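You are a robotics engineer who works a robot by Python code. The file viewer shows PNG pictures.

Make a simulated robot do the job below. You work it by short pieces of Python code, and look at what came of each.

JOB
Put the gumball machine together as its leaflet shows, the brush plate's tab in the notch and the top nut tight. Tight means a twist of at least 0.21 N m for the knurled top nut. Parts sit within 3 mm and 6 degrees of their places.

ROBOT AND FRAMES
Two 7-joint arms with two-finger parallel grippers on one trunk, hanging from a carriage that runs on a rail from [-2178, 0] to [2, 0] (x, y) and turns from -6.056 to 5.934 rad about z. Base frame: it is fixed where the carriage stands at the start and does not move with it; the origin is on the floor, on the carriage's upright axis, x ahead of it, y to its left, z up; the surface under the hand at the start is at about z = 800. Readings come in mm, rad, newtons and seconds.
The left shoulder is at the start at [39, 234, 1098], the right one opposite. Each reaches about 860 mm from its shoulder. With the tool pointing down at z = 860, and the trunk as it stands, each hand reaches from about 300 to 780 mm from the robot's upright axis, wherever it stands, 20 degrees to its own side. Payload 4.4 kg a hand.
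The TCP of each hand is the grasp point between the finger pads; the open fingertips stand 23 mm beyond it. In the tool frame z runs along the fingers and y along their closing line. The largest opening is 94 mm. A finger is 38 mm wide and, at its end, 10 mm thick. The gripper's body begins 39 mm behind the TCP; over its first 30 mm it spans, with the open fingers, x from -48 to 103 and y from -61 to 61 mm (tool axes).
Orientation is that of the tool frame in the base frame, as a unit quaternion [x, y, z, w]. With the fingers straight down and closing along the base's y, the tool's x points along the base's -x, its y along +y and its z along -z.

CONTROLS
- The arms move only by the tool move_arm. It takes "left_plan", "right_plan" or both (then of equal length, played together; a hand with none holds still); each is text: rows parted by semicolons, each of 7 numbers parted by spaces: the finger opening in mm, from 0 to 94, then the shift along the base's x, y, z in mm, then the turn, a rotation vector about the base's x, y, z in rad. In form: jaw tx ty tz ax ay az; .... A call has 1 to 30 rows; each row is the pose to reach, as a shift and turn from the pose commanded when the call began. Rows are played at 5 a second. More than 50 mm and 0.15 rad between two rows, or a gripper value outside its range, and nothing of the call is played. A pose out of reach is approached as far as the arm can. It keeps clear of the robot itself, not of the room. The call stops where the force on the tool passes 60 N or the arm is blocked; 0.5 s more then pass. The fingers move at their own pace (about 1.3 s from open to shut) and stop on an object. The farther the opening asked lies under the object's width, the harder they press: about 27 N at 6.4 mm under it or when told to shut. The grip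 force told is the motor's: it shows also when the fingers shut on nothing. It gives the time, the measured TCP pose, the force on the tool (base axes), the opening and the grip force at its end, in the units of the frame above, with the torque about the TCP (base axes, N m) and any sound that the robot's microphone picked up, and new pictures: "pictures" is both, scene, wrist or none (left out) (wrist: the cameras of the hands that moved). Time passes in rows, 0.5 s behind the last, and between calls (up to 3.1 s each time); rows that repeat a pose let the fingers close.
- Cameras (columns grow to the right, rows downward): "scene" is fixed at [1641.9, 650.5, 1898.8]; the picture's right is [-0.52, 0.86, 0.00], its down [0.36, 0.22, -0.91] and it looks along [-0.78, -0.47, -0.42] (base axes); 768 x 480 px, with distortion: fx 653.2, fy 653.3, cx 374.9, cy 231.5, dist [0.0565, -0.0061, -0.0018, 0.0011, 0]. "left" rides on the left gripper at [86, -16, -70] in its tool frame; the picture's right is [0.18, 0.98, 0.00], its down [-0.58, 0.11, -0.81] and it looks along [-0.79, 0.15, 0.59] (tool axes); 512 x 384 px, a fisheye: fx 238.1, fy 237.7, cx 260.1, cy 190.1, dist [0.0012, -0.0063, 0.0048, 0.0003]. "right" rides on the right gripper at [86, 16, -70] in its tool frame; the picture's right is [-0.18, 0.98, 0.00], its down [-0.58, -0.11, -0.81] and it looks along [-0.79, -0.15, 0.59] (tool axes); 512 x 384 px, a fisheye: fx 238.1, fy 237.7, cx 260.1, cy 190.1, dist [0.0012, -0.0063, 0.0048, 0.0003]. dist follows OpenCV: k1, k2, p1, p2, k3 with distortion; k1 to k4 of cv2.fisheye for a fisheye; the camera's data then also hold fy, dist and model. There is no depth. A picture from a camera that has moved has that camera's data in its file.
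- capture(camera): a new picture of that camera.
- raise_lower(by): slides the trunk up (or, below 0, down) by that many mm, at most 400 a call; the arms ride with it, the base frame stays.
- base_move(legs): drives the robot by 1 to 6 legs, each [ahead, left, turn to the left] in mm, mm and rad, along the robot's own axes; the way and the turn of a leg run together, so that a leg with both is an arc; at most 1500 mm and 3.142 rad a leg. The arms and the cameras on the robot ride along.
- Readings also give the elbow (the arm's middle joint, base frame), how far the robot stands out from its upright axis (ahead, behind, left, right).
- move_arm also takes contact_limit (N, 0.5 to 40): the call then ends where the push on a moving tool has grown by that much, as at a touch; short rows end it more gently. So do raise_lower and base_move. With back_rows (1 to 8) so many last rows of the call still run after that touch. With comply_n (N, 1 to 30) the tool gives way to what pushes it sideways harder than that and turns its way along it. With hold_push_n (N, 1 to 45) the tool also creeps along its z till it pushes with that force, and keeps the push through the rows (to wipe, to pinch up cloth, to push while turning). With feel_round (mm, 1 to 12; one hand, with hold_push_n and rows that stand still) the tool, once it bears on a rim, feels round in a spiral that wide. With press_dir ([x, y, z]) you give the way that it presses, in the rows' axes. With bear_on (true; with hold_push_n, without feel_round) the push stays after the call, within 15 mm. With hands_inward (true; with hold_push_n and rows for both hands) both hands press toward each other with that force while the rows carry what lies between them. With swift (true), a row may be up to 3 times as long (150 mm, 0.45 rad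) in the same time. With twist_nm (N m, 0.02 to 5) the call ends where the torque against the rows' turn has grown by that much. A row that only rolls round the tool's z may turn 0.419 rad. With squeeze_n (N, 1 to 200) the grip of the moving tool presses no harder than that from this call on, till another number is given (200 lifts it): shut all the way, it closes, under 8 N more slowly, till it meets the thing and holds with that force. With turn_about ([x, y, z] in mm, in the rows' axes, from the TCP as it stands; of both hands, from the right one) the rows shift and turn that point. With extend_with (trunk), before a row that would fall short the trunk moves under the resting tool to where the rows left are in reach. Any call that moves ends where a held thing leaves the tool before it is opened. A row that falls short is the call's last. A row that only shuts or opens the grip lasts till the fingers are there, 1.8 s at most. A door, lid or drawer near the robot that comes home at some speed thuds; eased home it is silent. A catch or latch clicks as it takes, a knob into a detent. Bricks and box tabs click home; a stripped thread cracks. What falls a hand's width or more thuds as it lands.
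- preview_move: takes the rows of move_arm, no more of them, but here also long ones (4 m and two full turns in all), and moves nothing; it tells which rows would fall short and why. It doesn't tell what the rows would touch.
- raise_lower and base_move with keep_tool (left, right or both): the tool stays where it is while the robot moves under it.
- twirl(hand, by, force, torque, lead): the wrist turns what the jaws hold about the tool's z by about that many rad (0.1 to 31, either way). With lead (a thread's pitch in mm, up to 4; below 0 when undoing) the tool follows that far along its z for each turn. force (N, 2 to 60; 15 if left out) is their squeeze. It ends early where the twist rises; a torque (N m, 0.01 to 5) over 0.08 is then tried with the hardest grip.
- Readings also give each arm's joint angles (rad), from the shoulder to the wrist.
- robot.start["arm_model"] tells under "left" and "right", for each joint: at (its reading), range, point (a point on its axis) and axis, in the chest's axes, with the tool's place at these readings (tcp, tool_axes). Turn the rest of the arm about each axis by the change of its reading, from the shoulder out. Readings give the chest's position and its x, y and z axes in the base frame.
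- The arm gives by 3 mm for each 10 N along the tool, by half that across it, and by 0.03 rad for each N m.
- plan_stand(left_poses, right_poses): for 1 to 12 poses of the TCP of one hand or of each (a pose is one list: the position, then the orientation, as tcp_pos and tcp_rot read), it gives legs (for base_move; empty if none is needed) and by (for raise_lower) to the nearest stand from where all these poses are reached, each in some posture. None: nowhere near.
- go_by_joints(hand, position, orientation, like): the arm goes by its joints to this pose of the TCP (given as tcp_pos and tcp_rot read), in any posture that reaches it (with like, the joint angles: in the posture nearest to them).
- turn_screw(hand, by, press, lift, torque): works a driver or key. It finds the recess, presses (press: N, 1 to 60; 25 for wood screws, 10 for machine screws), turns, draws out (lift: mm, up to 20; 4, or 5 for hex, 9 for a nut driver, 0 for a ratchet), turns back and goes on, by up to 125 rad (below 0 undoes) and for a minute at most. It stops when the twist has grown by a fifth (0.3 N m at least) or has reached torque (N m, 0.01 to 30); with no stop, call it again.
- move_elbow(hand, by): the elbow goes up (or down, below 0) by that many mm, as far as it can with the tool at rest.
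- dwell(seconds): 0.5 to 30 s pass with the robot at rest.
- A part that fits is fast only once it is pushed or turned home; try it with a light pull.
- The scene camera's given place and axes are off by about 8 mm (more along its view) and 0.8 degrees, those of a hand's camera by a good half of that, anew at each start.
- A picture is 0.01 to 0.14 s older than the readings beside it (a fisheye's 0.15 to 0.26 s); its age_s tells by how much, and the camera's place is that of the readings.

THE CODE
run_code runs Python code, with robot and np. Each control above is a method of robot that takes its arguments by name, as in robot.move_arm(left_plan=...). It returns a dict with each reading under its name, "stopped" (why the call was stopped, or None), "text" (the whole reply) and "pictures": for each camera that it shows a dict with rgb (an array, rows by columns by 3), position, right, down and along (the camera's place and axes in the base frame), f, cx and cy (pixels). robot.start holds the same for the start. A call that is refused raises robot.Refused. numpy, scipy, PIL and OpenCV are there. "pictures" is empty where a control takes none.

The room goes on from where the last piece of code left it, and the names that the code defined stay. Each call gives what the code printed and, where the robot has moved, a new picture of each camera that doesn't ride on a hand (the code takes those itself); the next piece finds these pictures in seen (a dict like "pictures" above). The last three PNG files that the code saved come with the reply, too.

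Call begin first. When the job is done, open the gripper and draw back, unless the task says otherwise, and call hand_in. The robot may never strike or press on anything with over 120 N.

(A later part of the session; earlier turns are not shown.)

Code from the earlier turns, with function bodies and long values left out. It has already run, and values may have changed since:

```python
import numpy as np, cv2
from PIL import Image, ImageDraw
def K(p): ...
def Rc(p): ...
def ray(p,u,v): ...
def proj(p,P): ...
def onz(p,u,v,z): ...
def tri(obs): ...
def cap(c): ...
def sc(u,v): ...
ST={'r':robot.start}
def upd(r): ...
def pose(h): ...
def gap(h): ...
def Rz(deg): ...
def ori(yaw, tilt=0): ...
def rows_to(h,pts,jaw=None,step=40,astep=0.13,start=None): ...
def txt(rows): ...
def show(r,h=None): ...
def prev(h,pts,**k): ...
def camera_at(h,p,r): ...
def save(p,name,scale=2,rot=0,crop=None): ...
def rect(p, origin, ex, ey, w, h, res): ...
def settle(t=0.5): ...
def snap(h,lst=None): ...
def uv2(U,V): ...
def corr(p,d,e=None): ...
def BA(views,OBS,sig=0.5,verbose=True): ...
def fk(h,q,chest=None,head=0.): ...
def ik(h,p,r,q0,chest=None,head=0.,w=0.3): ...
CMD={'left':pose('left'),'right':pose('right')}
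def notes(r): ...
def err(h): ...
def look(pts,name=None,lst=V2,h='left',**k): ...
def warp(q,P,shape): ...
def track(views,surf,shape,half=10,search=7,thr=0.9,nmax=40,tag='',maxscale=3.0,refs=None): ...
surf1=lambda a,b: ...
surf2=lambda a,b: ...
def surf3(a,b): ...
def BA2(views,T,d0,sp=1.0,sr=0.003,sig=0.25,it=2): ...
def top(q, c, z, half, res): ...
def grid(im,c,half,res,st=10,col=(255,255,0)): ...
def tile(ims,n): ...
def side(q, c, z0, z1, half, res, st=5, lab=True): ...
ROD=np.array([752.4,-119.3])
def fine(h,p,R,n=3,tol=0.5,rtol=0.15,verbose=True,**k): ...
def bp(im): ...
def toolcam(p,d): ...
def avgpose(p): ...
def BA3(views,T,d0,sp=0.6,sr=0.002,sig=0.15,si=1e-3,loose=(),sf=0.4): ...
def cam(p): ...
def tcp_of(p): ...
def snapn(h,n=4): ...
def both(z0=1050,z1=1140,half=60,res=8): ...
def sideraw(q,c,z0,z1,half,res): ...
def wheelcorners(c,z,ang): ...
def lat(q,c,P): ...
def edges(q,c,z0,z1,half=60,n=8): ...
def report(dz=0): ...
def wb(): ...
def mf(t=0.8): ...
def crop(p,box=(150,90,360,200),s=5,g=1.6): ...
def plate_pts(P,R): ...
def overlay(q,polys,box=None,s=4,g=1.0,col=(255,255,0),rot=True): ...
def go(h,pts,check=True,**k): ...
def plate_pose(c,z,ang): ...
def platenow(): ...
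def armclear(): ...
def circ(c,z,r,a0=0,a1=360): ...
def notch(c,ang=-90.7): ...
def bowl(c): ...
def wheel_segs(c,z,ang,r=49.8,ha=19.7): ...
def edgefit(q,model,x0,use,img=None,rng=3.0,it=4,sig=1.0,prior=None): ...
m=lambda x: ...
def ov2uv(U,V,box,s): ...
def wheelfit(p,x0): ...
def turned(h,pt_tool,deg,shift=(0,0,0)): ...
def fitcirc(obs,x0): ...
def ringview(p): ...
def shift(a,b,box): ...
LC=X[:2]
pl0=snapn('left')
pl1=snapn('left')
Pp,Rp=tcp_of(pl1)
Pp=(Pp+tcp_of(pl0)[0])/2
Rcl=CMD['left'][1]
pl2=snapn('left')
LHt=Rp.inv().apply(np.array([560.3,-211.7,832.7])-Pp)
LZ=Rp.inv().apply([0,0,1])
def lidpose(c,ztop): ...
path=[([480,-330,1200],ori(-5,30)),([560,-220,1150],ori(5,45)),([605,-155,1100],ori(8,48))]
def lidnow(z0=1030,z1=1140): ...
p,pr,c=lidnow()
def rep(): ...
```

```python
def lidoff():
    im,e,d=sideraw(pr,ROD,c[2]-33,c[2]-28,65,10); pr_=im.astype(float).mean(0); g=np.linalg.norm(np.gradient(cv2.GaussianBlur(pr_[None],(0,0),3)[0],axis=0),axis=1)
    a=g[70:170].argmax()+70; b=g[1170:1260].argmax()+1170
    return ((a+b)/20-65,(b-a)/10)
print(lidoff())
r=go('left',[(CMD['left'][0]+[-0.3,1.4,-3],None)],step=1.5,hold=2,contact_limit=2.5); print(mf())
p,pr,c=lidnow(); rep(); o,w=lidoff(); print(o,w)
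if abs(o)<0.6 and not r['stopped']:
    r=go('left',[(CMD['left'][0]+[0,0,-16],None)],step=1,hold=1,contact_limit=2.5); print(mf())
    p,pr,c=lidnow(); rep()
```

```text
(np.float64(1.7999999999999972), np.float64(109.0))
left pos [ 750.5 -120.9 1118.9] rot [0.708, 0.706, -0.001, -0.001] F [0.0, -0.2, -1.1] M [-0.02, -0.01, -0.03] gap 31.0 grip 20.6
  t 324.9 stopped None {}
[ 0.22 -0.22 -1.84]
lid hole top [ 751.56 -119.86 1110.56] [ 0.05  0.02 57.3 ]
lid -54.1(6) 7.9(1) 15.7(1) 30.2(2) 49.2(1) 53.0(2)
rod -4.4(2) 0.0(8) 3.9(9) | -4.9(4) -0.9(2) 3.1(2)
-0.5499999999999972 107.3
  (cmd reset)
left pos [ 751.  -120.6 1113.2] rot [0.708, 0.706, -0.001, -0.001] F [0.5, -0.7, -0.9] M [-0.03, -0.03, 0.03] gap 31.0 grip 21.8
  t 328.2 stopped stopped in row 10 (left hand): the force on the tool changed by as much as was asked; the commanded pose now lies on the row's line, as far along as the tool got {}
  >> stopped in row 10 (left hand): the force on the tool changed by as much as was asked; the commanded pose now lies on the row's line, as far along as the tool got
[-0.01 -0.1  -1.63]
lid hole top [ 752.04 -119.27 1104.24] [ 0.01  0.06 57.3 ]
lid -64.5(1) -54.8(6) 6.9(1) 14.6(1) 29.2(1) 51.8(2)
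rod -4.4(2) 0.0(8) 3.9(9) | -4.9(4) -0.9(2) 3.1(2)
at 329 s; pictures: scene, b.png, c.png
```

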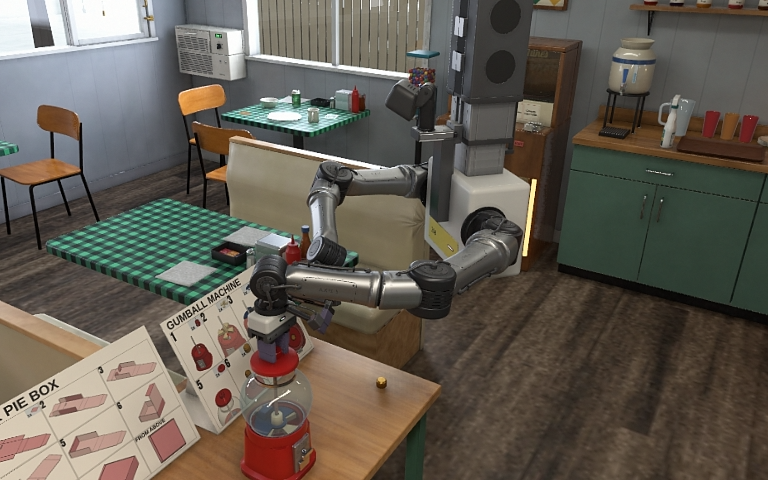

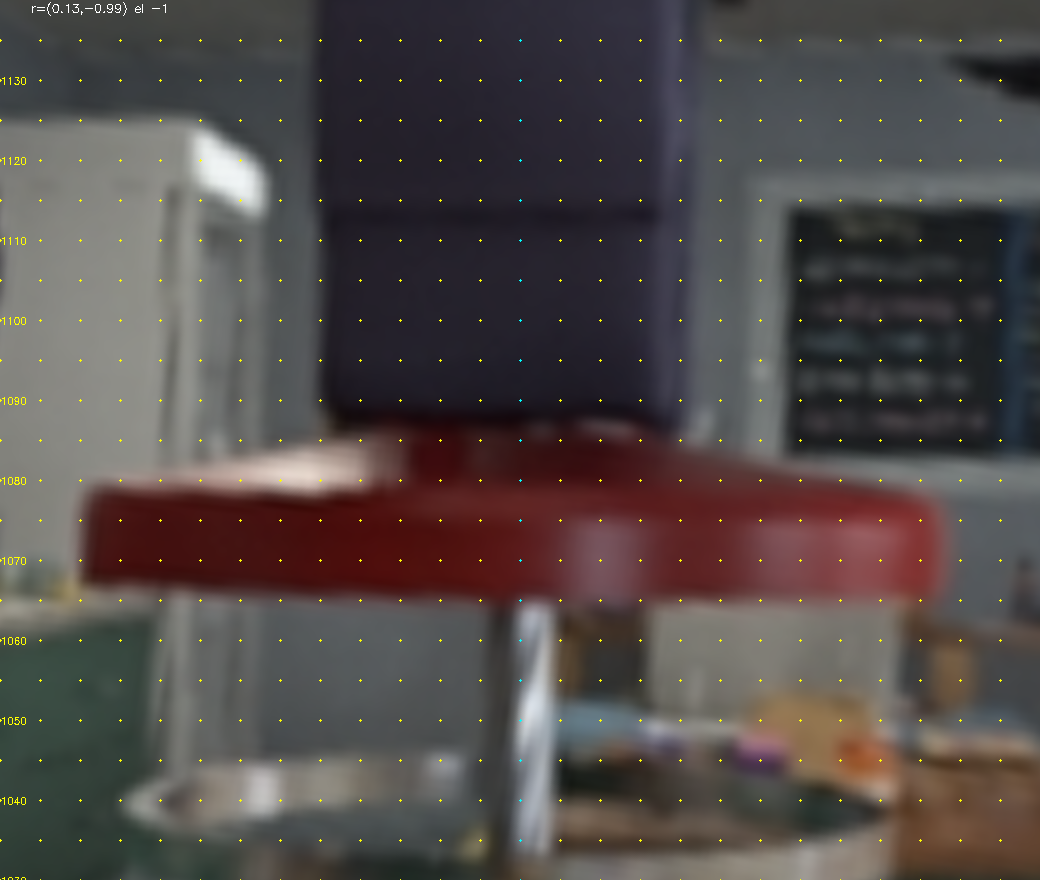

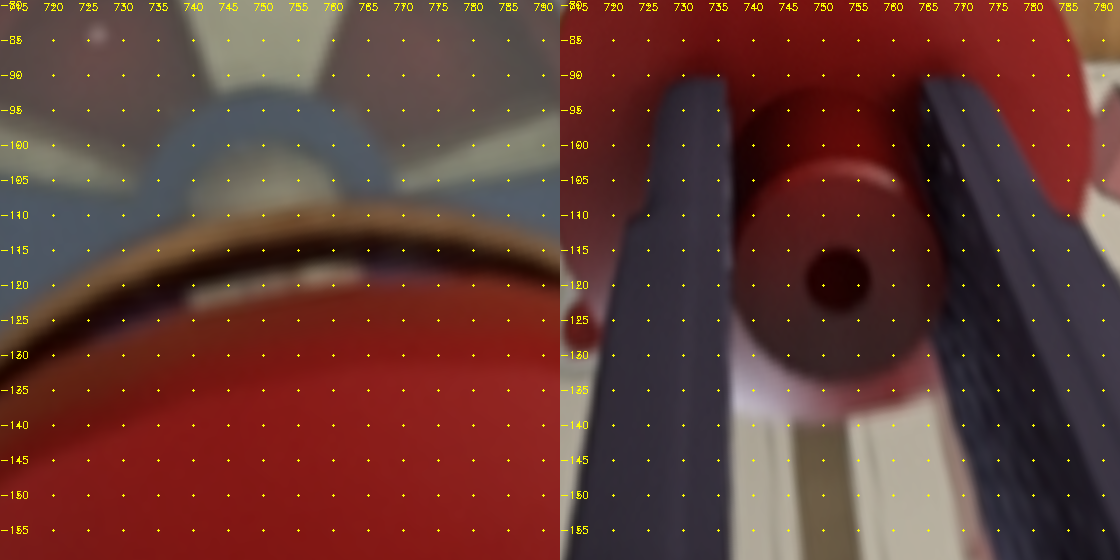

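```python
def lidc():
    P,R=pose('left'); return P+R.apply(LHt)
inside=False
for d in ((-0.5,-0.6),(-0.6,0.0),(0.0,-0.7)):
    c0=CMD['left'][0].copy()
    go('left',[(c0+[d[0],d[1],2.5],None)],hold=2,quiet=True)
    r=go('left',[(c0+[d[0],d[1],-6],None)],step=0.8,hold=1,contact_limit=2.5,quiet=True); F=mf()
    p,pr,c=lidnow(); print(d,F,edges(pr,ROD,c[2]-33,c[2]-27,65,n=2))
    if c[2]<1101.5: inside=True; break
print(inside)
```

```text
(cmd reset)
left pos [ 751.2 -120.6 1113. ] rot [0.708, 0.706, 0.001, -0.001] F [1.3, 0.8, -1.4] M [0.02, -0.07, 0.01] gap 31.0 grip 21.6
  t 331.0 stopped stopped in row 5 (left hand): the force on the tool changed by as much as was asked; the commanded pose now lies on the row's line, as far along as the tool got {}
  >> stopped in row 5 (left hand): the force on the tool changed by as much as was asked; the commanded pose now lies on the row's line, as far along as the tool got
lid hole top [ 752.05 -120.51 1103.62] [-0.2  -0.15 57.3 ]
(-0.5, -0.6) [ 2.85  0.86 -2.32] -53.6(7) 53.0(2)
  (cmd reset)
left pos [ 749.3 -120.8 1114.9] rot [0.707, 0.707, -0.001, -0.001] F [0.2, 0.4, -2.1] M [0.03, 0.02, 0.0] gap 31.0 grip 21.1
  t 333.8 stopped stopped in row 4 (left hand): the force on the tool changed by as much as was asked; the commanded pose now lies on the row's line, as far along as the tool got {}
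  >> stopped in row 4 (left hand): the force on the tool changed by as much as was asked; the commanded pose now lies on the row's line, as far along as the tool got
lid hole top [ 750.08 -120.59 1105.67] [ 0.03  0.03 57.3 ]
(-0.6, 0.0) [-0.4  -0.41 -1.55] -54.1(6) 52.7(2)
  (cmd reset)
left pos [ 749.8 -120.7 1115.2] rot [0.707, 0.707, -0.001, -0.001] F [0.9, -0.1, -2.4] M [0.0, 0.0, -0.03] gap 31.0 grip 21.1
  t 336.6 stopped stopped in row 4 (left hand): the force on the tool changed by as much as was asked; the commanded pose now lies on the row's line, as far along as the tool got {}
  >> stopped in row 4 (left hand): the force on the tool changed by as much as was asked; the commanded pose now lies on the row's line, as far along as the tool got
lid hole top [ 750.6  -120.39 1106.22] [-0.    0.03 57.3 ]
(0.0, -0.7) [ 0.1   0.12 -1.65] -53.4(6) 54.0(2)
False
at 337 s; pictures: scene, b.png, c.png
```

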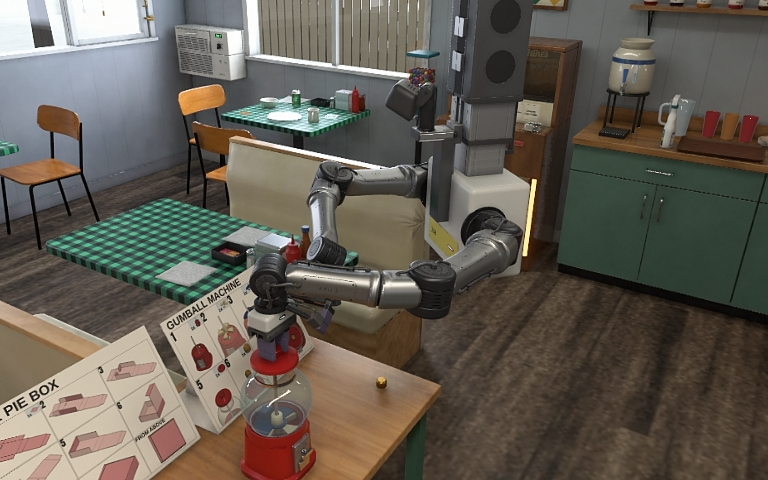

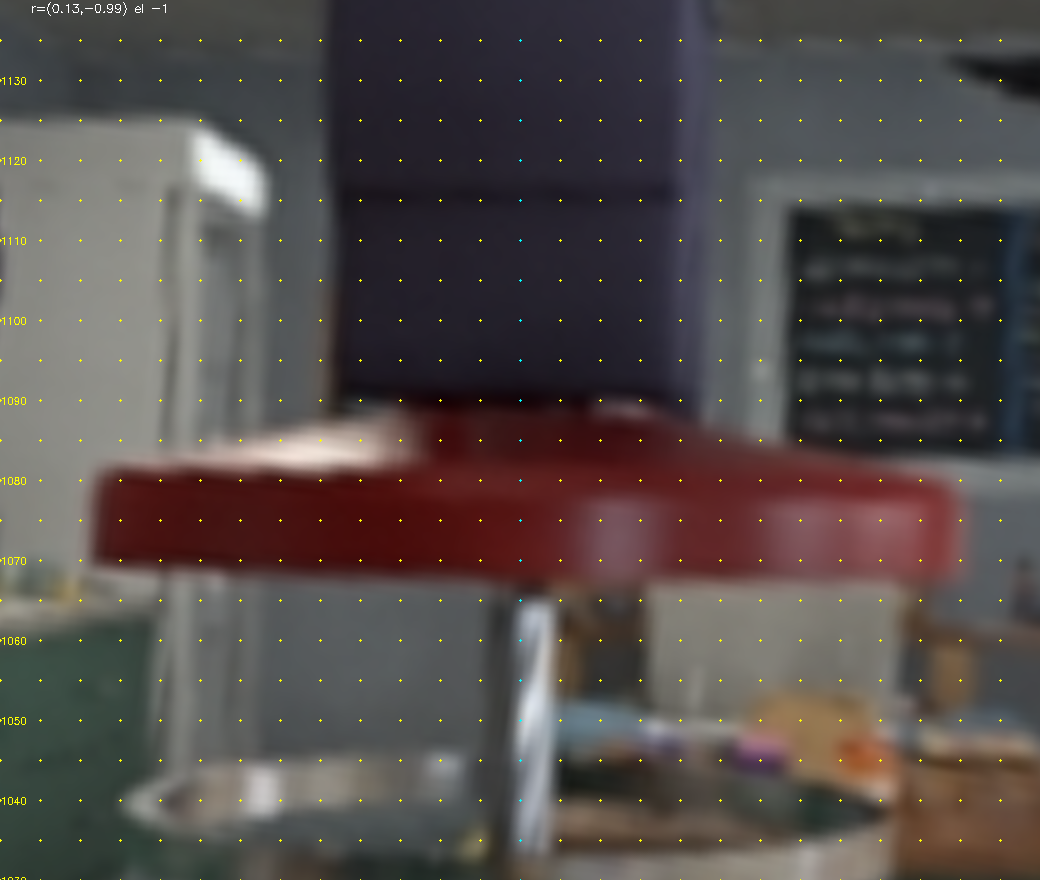

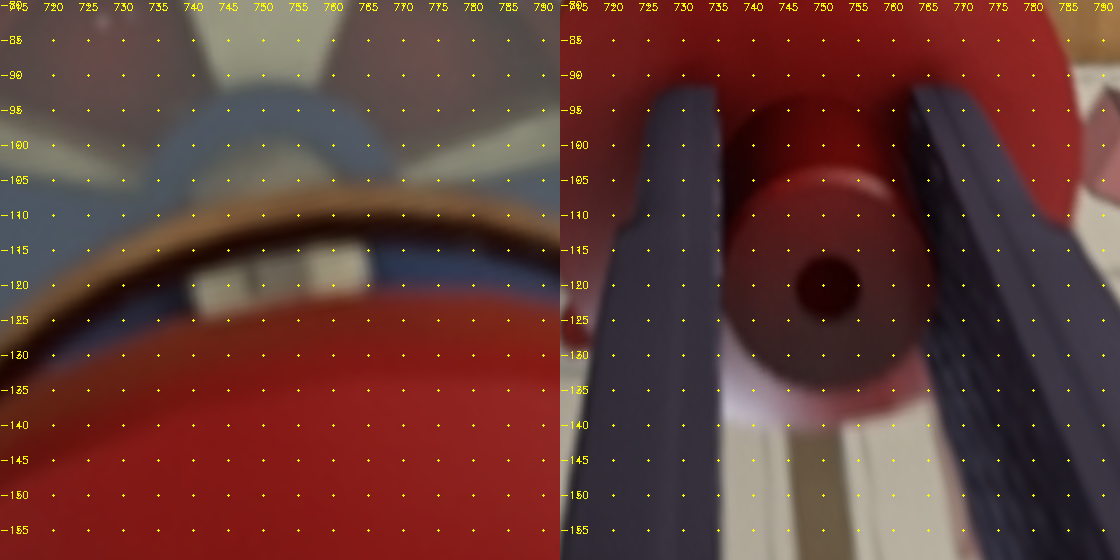

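```python
c0=CMD['left'][0].copy()
go('left',[(c0+[2.0,0.6,1.5],None)],hold=3,quiet=True); settle()
p,pr,c=lidnow(); print(edges(pr,ROD,c[2]-33,c[2]-27,65,n=2))
r=go('left',[(c0+[2.0,0.6,-10],None)],step=0.8,hold=1,contact_limit=4,quiet=True); F=mf()
p,pr,c=lidnow(); print(F,edges(pr,ROD,c[2]-33,c[2]-27,65,n=2))
```

```text
lid hole top [ 752.75 -120.87 1107.65] [ 0.04  0.07 57.3 ]
-52.5(6) 53.2(2)
lid hole top [ 751.81 -120.46 1097.14] [-0.    0.06 57.3 ]
[-0.17 -0.12 -1.66] -62.6(2) -53.3(4)
at 343 s; pictures: scene, b.png, c.png
```

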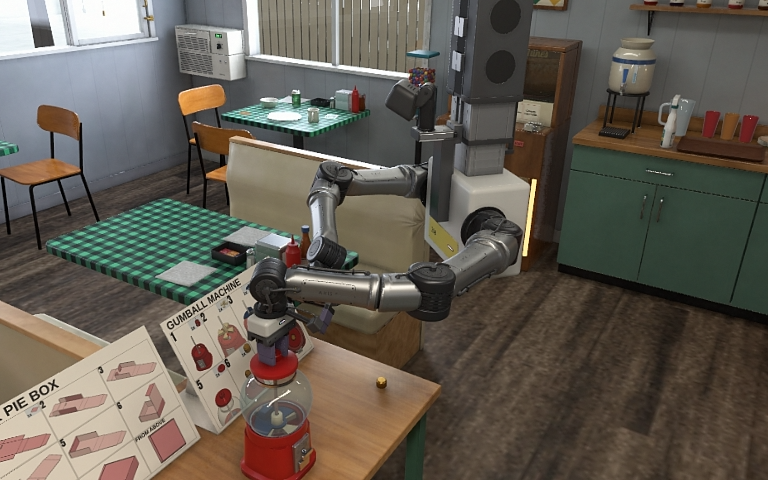

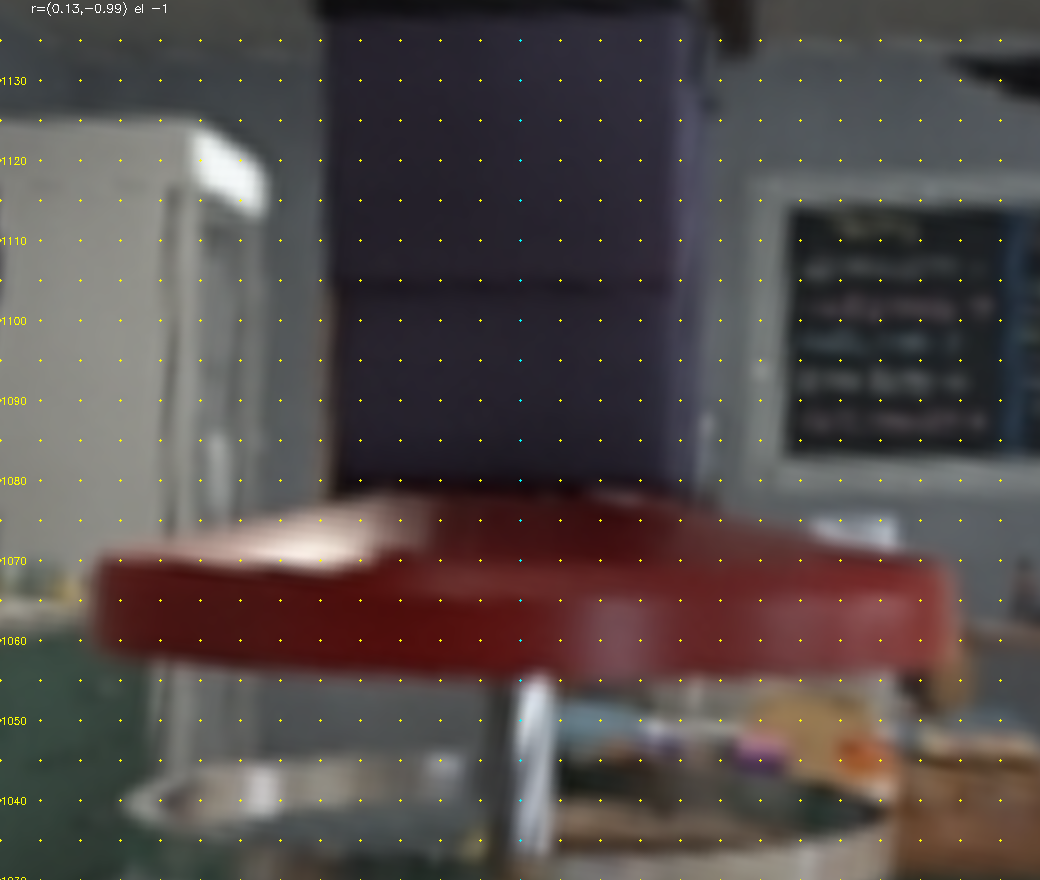

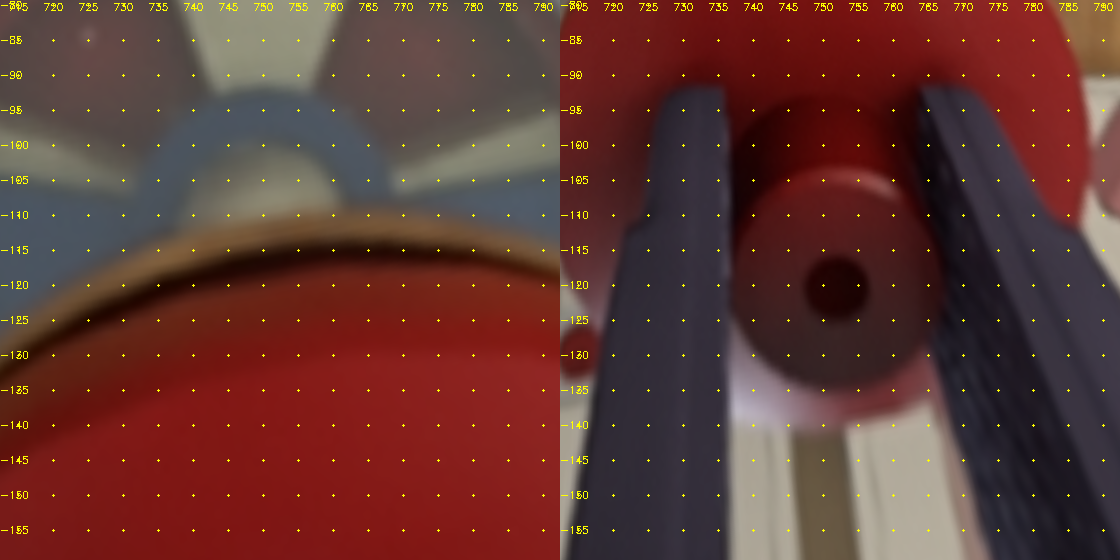

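```python
r=go('left',[(CMD['left'][0]+[0,0.2,-15],None)],step=1.5,contact_limit=4,quiet=True); print(mf(),lidc())
if not r['stopped']:
    r=go('left',[(CMD['left'][0]+[0,0,-15],None)],step=0.8,contact_limit=4,quiet=True); print(mf(),ST['r']['left_moment'])
p,pr,c=lidnow(1000,1110); save(p,'a',2,180)
```

```text
[-0.23  0.38 -1.84] [ 752.7  -120.97 1080.17]
  (cmd reset)
left pos [ 751.9 -121.4 1080.8] rot [0.707, 0.707, -0.001, -0.001] F [-0.9, -0.8, -0.7] M [0.01, -0.06, -0.01] gap 31.0 grip 21.0
  t 350.9 stopped stopped in row 19 (left hand): the force on the tool changed by as much as was asked; the commanded pose now lies on the row's line, as far along as the tool got {}
  >> stopped in row 19 (left hand): the force on the tool changed by as much as was asked; the commanded pose now lies on the row's line, as far along as the tool got
[-0.06  0.03  0.01] [-0.03, 0.0, -0.02]
lid hole top [ 753.35 -120.32 1071.3 ] [-0.02  0.   57.3 ]
at 352 s; pictures: scene, b.png, c.png, a.png
```

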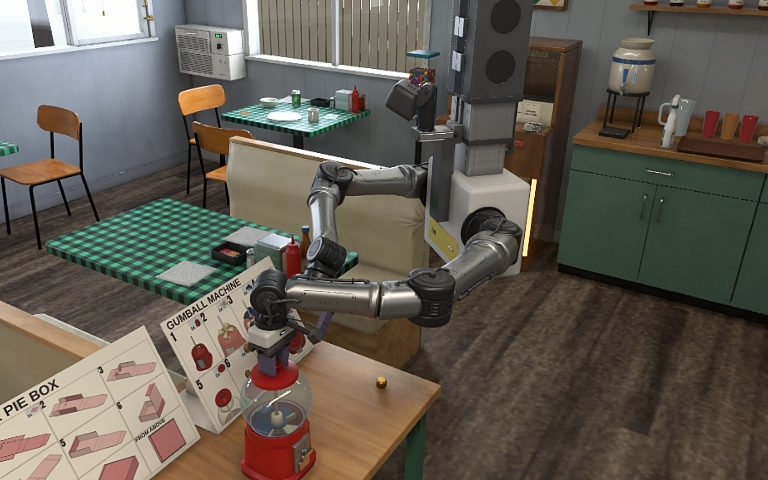

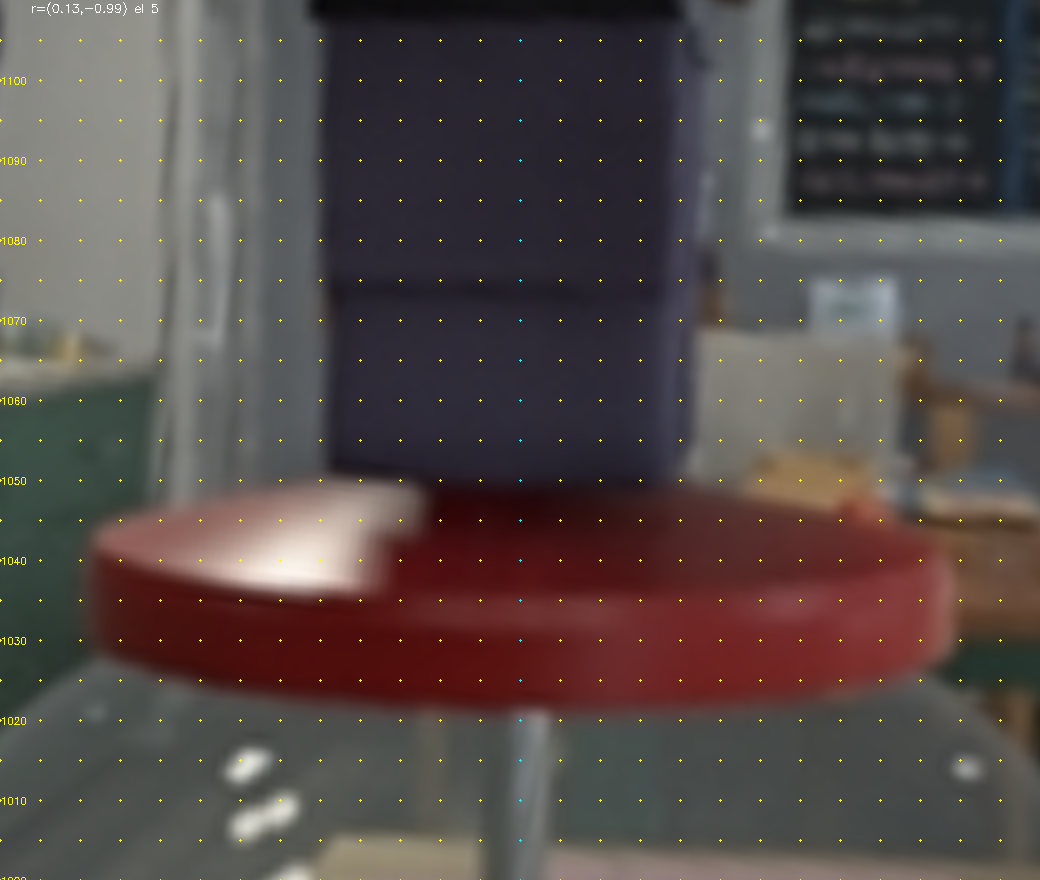

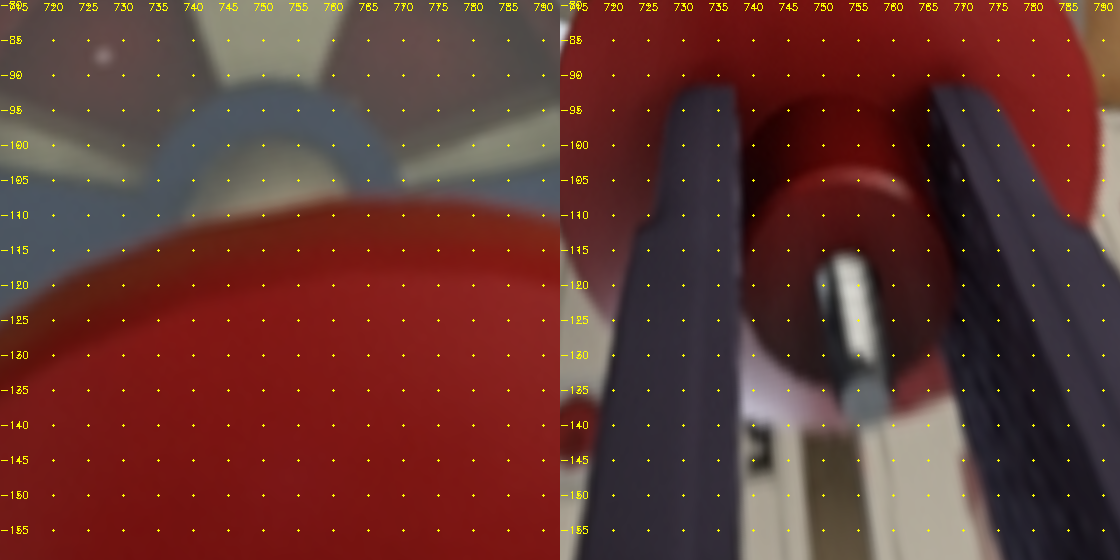

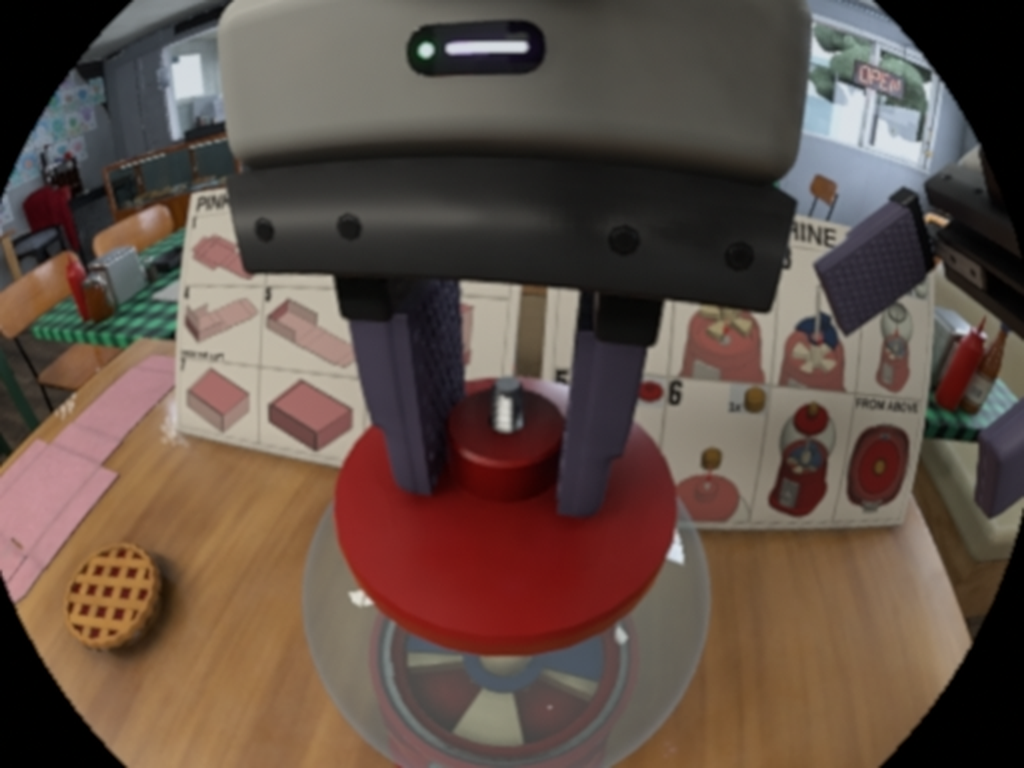

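```python
LIDREF=(CMD['left'],pose('left'),p,pr)
go('left',[(CMD['left'][0],None)],jaw=50,hold=5)
r=go('left',[(CMD['left'][0]+[0,0,45],None)],step=6,contact_limit=3); assert not r['stopped']
settle(); plid=snapn('left')
go('right',[([560,-220,1150],ori(5,45)),([430,-400,1220],ori(-10,20))],hold=1)
NC=np.array([384.,-66.5]); VN=[]
go('left',[([640,-110,1140],ori(-90,0)),([500,-100,1000],ori(-90,0))])
look([([400,-80,900],ori(-90,0)),([384,-70,865],ori(-90,0))],'a',lst=VN)
look([([410,-70,880],ori(-120,10)),([440,-66,855],ori(-175,35))],None,lst=VN)
q1,q2=[cam(p) for p in VN]
Image.fromarray(tile([grid(top(q1,NC,818,25,12),NC,25,12,5),grid(top(q2,NC,818,25,12),NC,25,12,5),side(q1,NC,780,830,25,12),side(q2,NC,780,830,25,12)],2)).save('b.png')
```

```text
left pos [ 751.5 -121.6 1080.8] rot [0.707, 0.707, -0.001, -0.001] F [0.5, 0.2, 0.4] M [0.02, 0.03, 0.02] gap 49.9 grip 0.1
  t 353.4 stopped None {}
left pos [ 751.1 -121.5 1124.5] rot [0.707, 0.707, -0.001, -0.001] F [-0.4, 0.7, -0.6] M [0.0, 0.01, 0.0] gap 49.9 grip 0.1
  t 355.7 stopped None {}
right pos [ 427.6 -400.9 1217.6] rot [0.088, 0.981, -0.019, 0.175] F [0.6, -0.4, -0.6] M [0.01, -0.04, 0.03] gap 94.0 grip 0.0
  t 358.5 stopped None {}
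left pos [ 496.8 -101.   999.6] rot [0.708, 0.706, 0.004, 0.002] F [0.6, 0.5, -1.0] M [0.03, 0.01, 0.04] gap 49.9 grip 0.0
  t 360.6 stopped None {}
0 [386.2 -68.6 865.8] meas-cmd [2.2 1.4 0.8] [ 0.16 -0.32 -0.08] chest z 1202.7 elbow [543.9, 206.1, 1109.1]
1 [440.7 -65.4 853.5] meas-cmd [ 0.7  0.6 -1.5] [-0.16 -0.06  0.22] chest z 1205.6 elbow [540.8, 239.1, 1120.9]
at 367 s; pictures: scene, a.png, b.png
```

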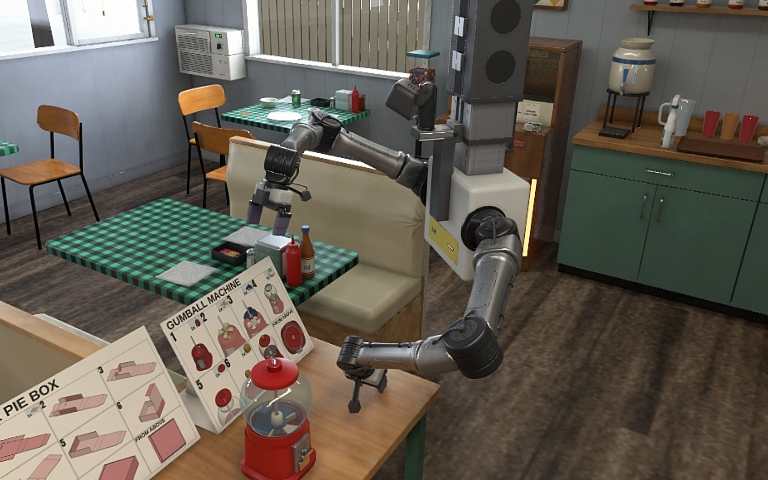

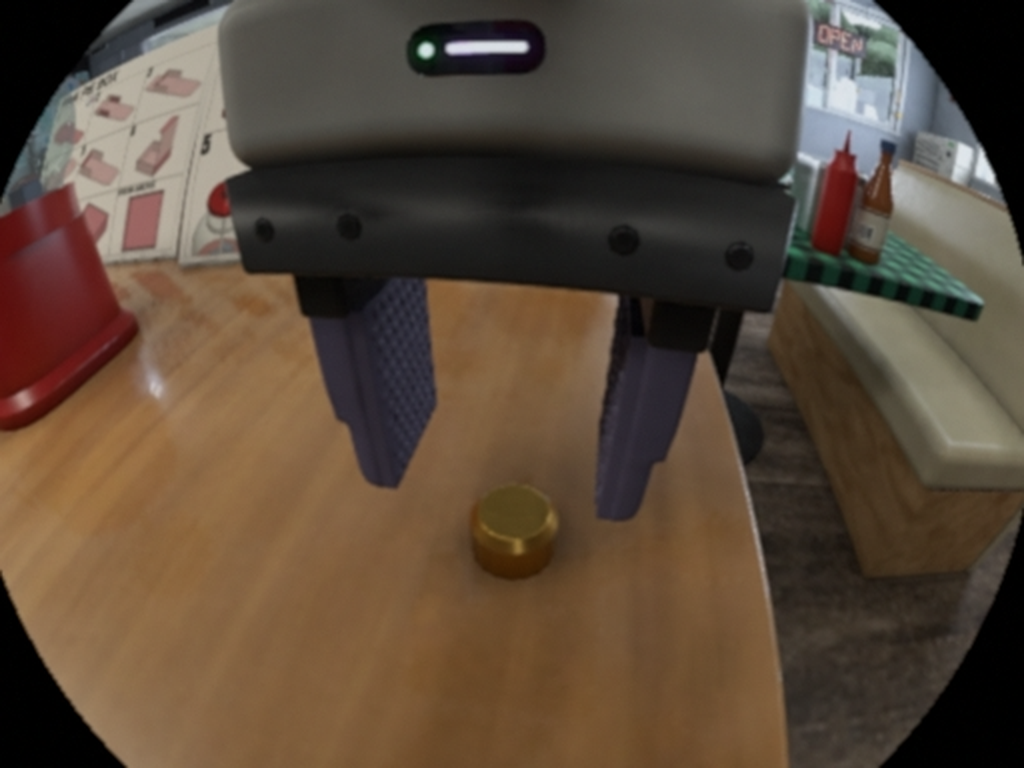

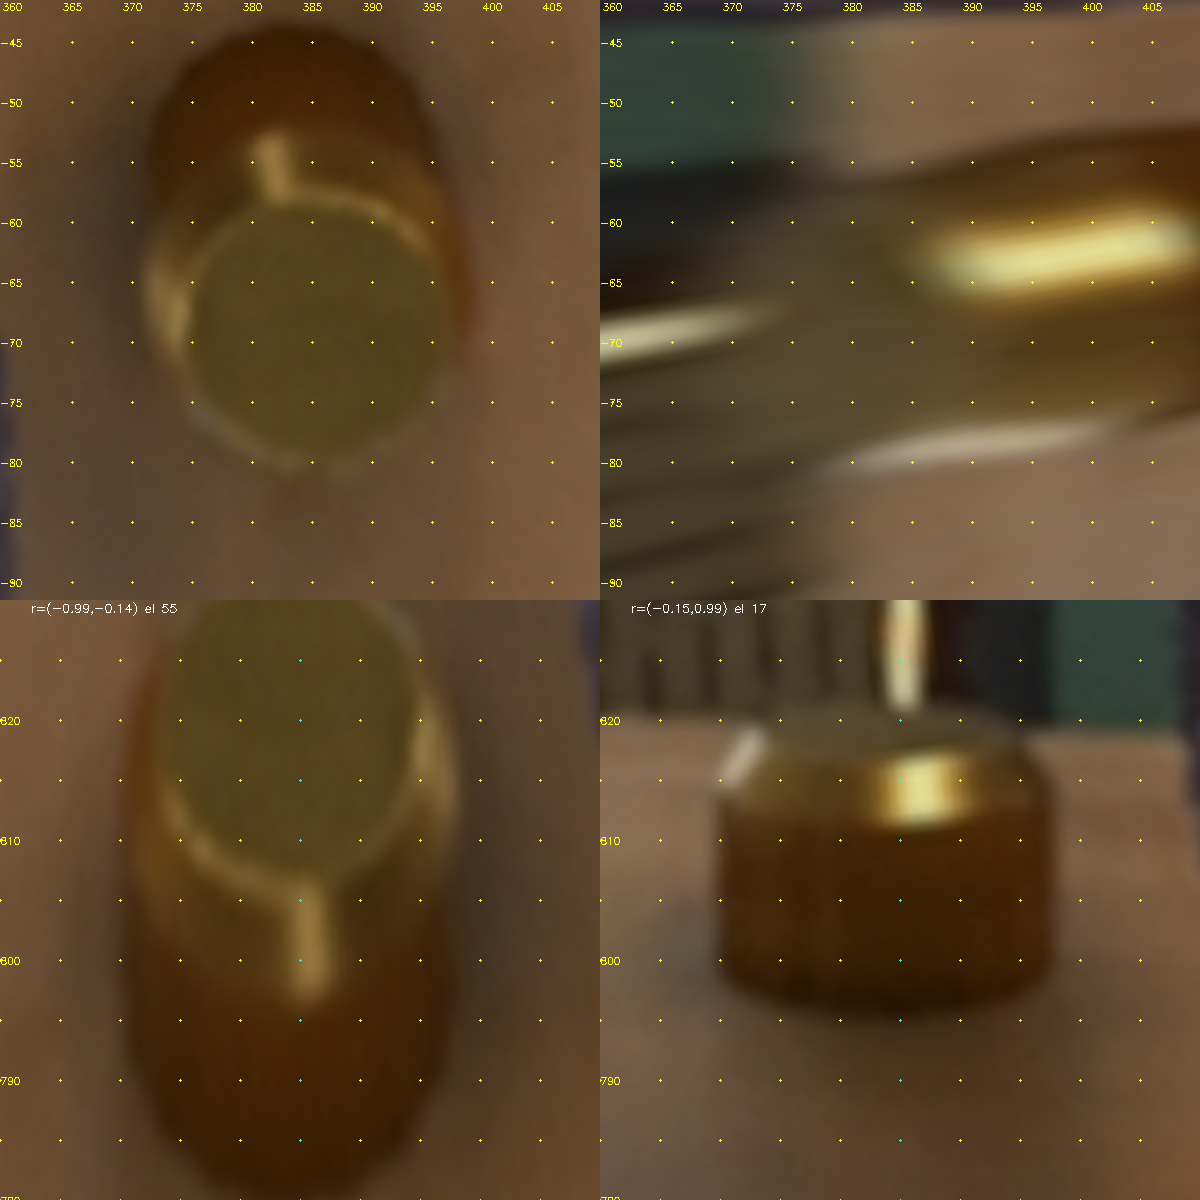

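```python
NC=np.array([385.1,-67.6]); Rn=ori(-90,0); Pn=np.array([*NC,803.2])-Rn.apply([0,1.1,20.6]); print(Pn)
go('left',[([420,-66,885],ori(-130,10)),(Pn+[0,0,40],Rn)],hold=1)
r=go('left',[(Pn+[0,0,1],Rn)],jaw=42,step=4,hold=2,contact_limit=3); settle()
def nutview(p):
    q=cam(p); P_,R_=tcp_of(p); print('tcp',P_)
    im=grid(top(q,NC,819.2,25,14),NC,25,14,5)
    cv2.circle(im,(int((P_[0]-NC[0]+25)*14),int((NC[1]+25-P_[1])*14)),4,(0,255,255),1)
    return im
pn0=snapn('left'); Image.fromarray(nutview(pn0)).save('b.png'); save(pn0,'a',2,180)
```

```text
[384.  -67.6 823.8]
left pos [383.6 -67.6 863.5] rot [0.706, 0.708, 0.001, 0.001] F [-0.4, -0.1, -0.7] M [-0.01, 0.0, -0.01] gap 49.9 grip 0.1
  t 370.3 stopped None {}
left pos [382.5 -67.5 823.8] rot [0.707, 0.707, 0.001, 0.001] F [-0.1, 1.2, -0.1] M [0.0, 0.0, -0.01] gap 41.8 grip 0.0
  t 372.9 stopped None {}
tcp [382.55 -67.82 824.11]
at 373 s; pictures: scene, b.png, a.png
```

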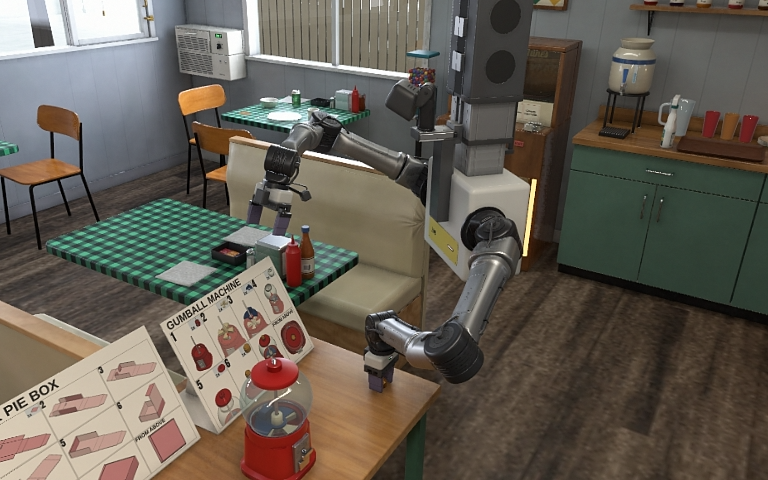

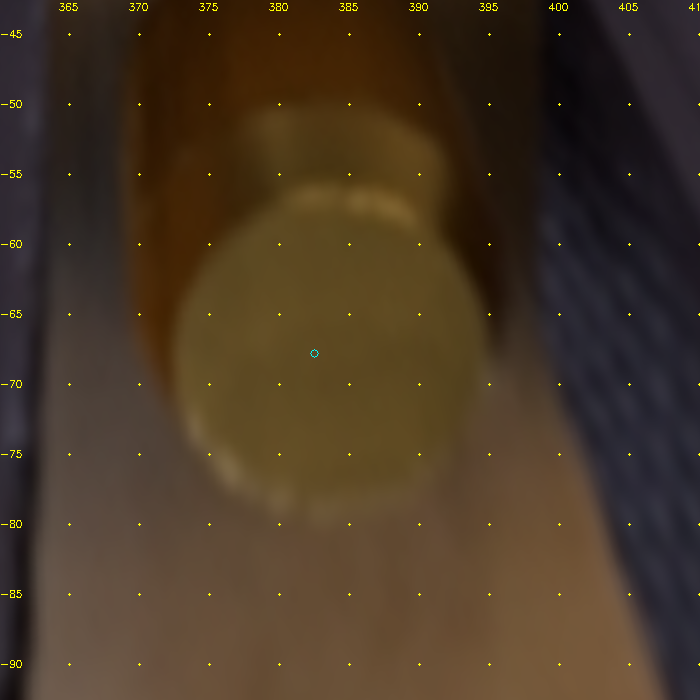

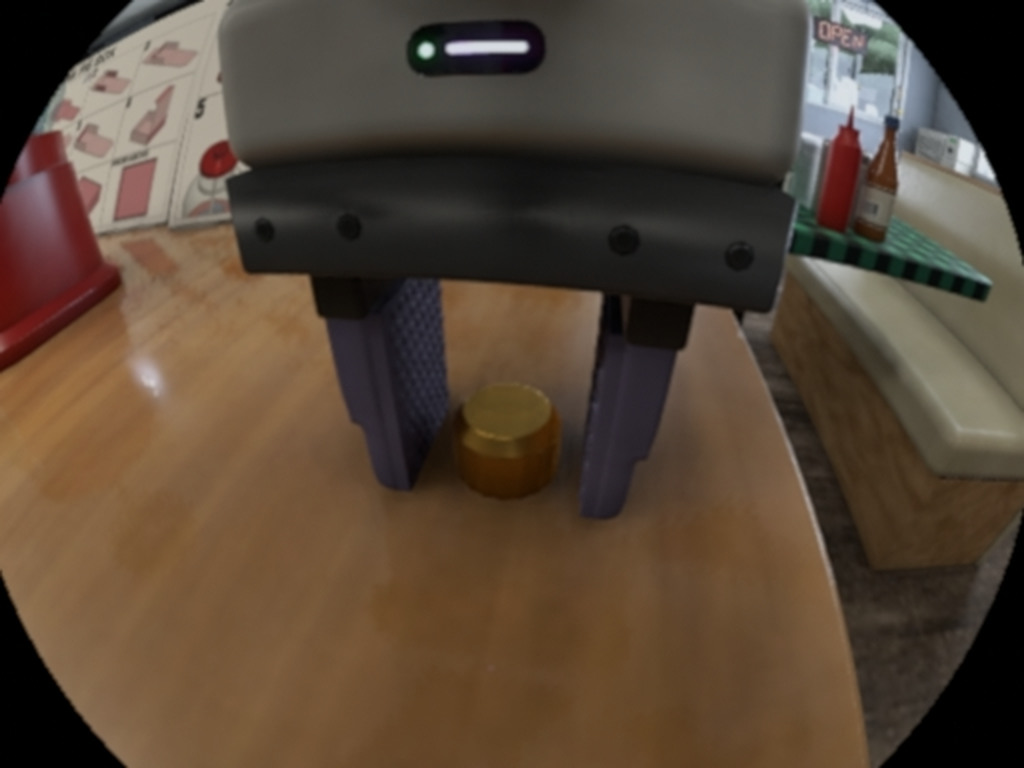

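```python
r=go('left',[(CMD['left'][0],None)],jaw=0,squeeze_n=20,hold=7); print(mf())
pn1=snapn('left'); Pp,Rp=tcp_of(pn1); Pp=(Pp+tcp_of(pn0)[0])/2; Rcn=CMD['left'][1]
NBt=Rp.inv().apply(np.array([383.7,-67.6,800.3])-Pp); print(NBt)
r=go('left',[(CMD['left'][0]+[0,0,25],None)],step=8,hold=2); settle()
pn2=snapn('left'); print(shift(pn1,pn2,(240,150,275,185)))
go('left',[([440,-85,900],None),([520,-110,1020],None),([600,-120,1140],None)],step=25)
go('left',[(np.array([752.3,-119.8,1104])-Rcn.apply(NBt),Rcn)],step=20,hold=2)
go('right',[([480,-330,1200],ori(-5,30)),([560,-220,1150],ori(5,45)),([590,-155,1105],ori(8,48))],hold=2); settle(0.8)
def nutnow():
    p=snapn('left'); P_,R_=tcp_of(p); c=P_+R_.apply(NBt); print('nut bottom',c,R_.apply([0,0,-1])*57.3)
    pr=snapn('right'); q=cam(p)
    Image.fromarray(np.hstack([side(pr,ROD,1040,1130,40,8),side(q,ROD,1040,1130,40,8)])).save('b.png')
    Image.fromarray(np.hstack([grid(top(q,ROD,1071.5,25,12),ROD,25,12,5),grid(top(q,ROD,1083.5,25,12),ROD,25,12,5)])).save('c.png')
    return p,pr,c
p,pr,c=nutnow(); save(p,'a',2,180)
```

```text
left pos [382.4 -67.4 823.9] rot [0.707, 0.707, 0.001, 0.001] F [0.5, 0.2, 0.5] M [-0.02, 0.0, -0.01] gap 27.3 grip 15.8
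  t 375.8 stopped None {}
[-0.2   0.19 -0.17]
[ 0.24  1.07 23.8 ]
left pos [383.8 -67.3 849.2] rot [0.707, 0.707, 0.001, 0.001] F [-1.1, 0.8, -0.7] M [0.02, -0.03, -0.01] gap 27.3 grip 16.0
  t 377.9 stopped None {}
(array([0.84, 0.16], dtype=float32), 0.923)
left pos [ 599.8 -118.7 1140.9] rot [0.707, 0.707, 0.0, 0.001] F [0.0, 0.5, -0.9] M [0.02, -0.01, -0.01] gap 27.3 grip 16.0
  t 382.1 stopped None {}
left pos [ 751.  -119.1 1125.2] rot [0.707, 0.707, 0.0, 0.001] F [0.3, 0.5, -1.0] M [0.01, 0.0, 0.02] gap 27.3 grip 16.2
  t 384.2 stopped None {}
right pos [ 590.  -153.1 1100.4] rot [-0.061, 0.911, 0.025, 0.407] F [0.5, -0.4, 0.2] M [0.06, 0.01, 0.02] gap 94.0 grip 0.2
  t 386.8 stopped None {}
nut bottom [ 751.74 -119.07 1101.72] [-0.13  0.06 57.3 ]
at 388 s; pictures: scene, b.png, c.png, a.png
```

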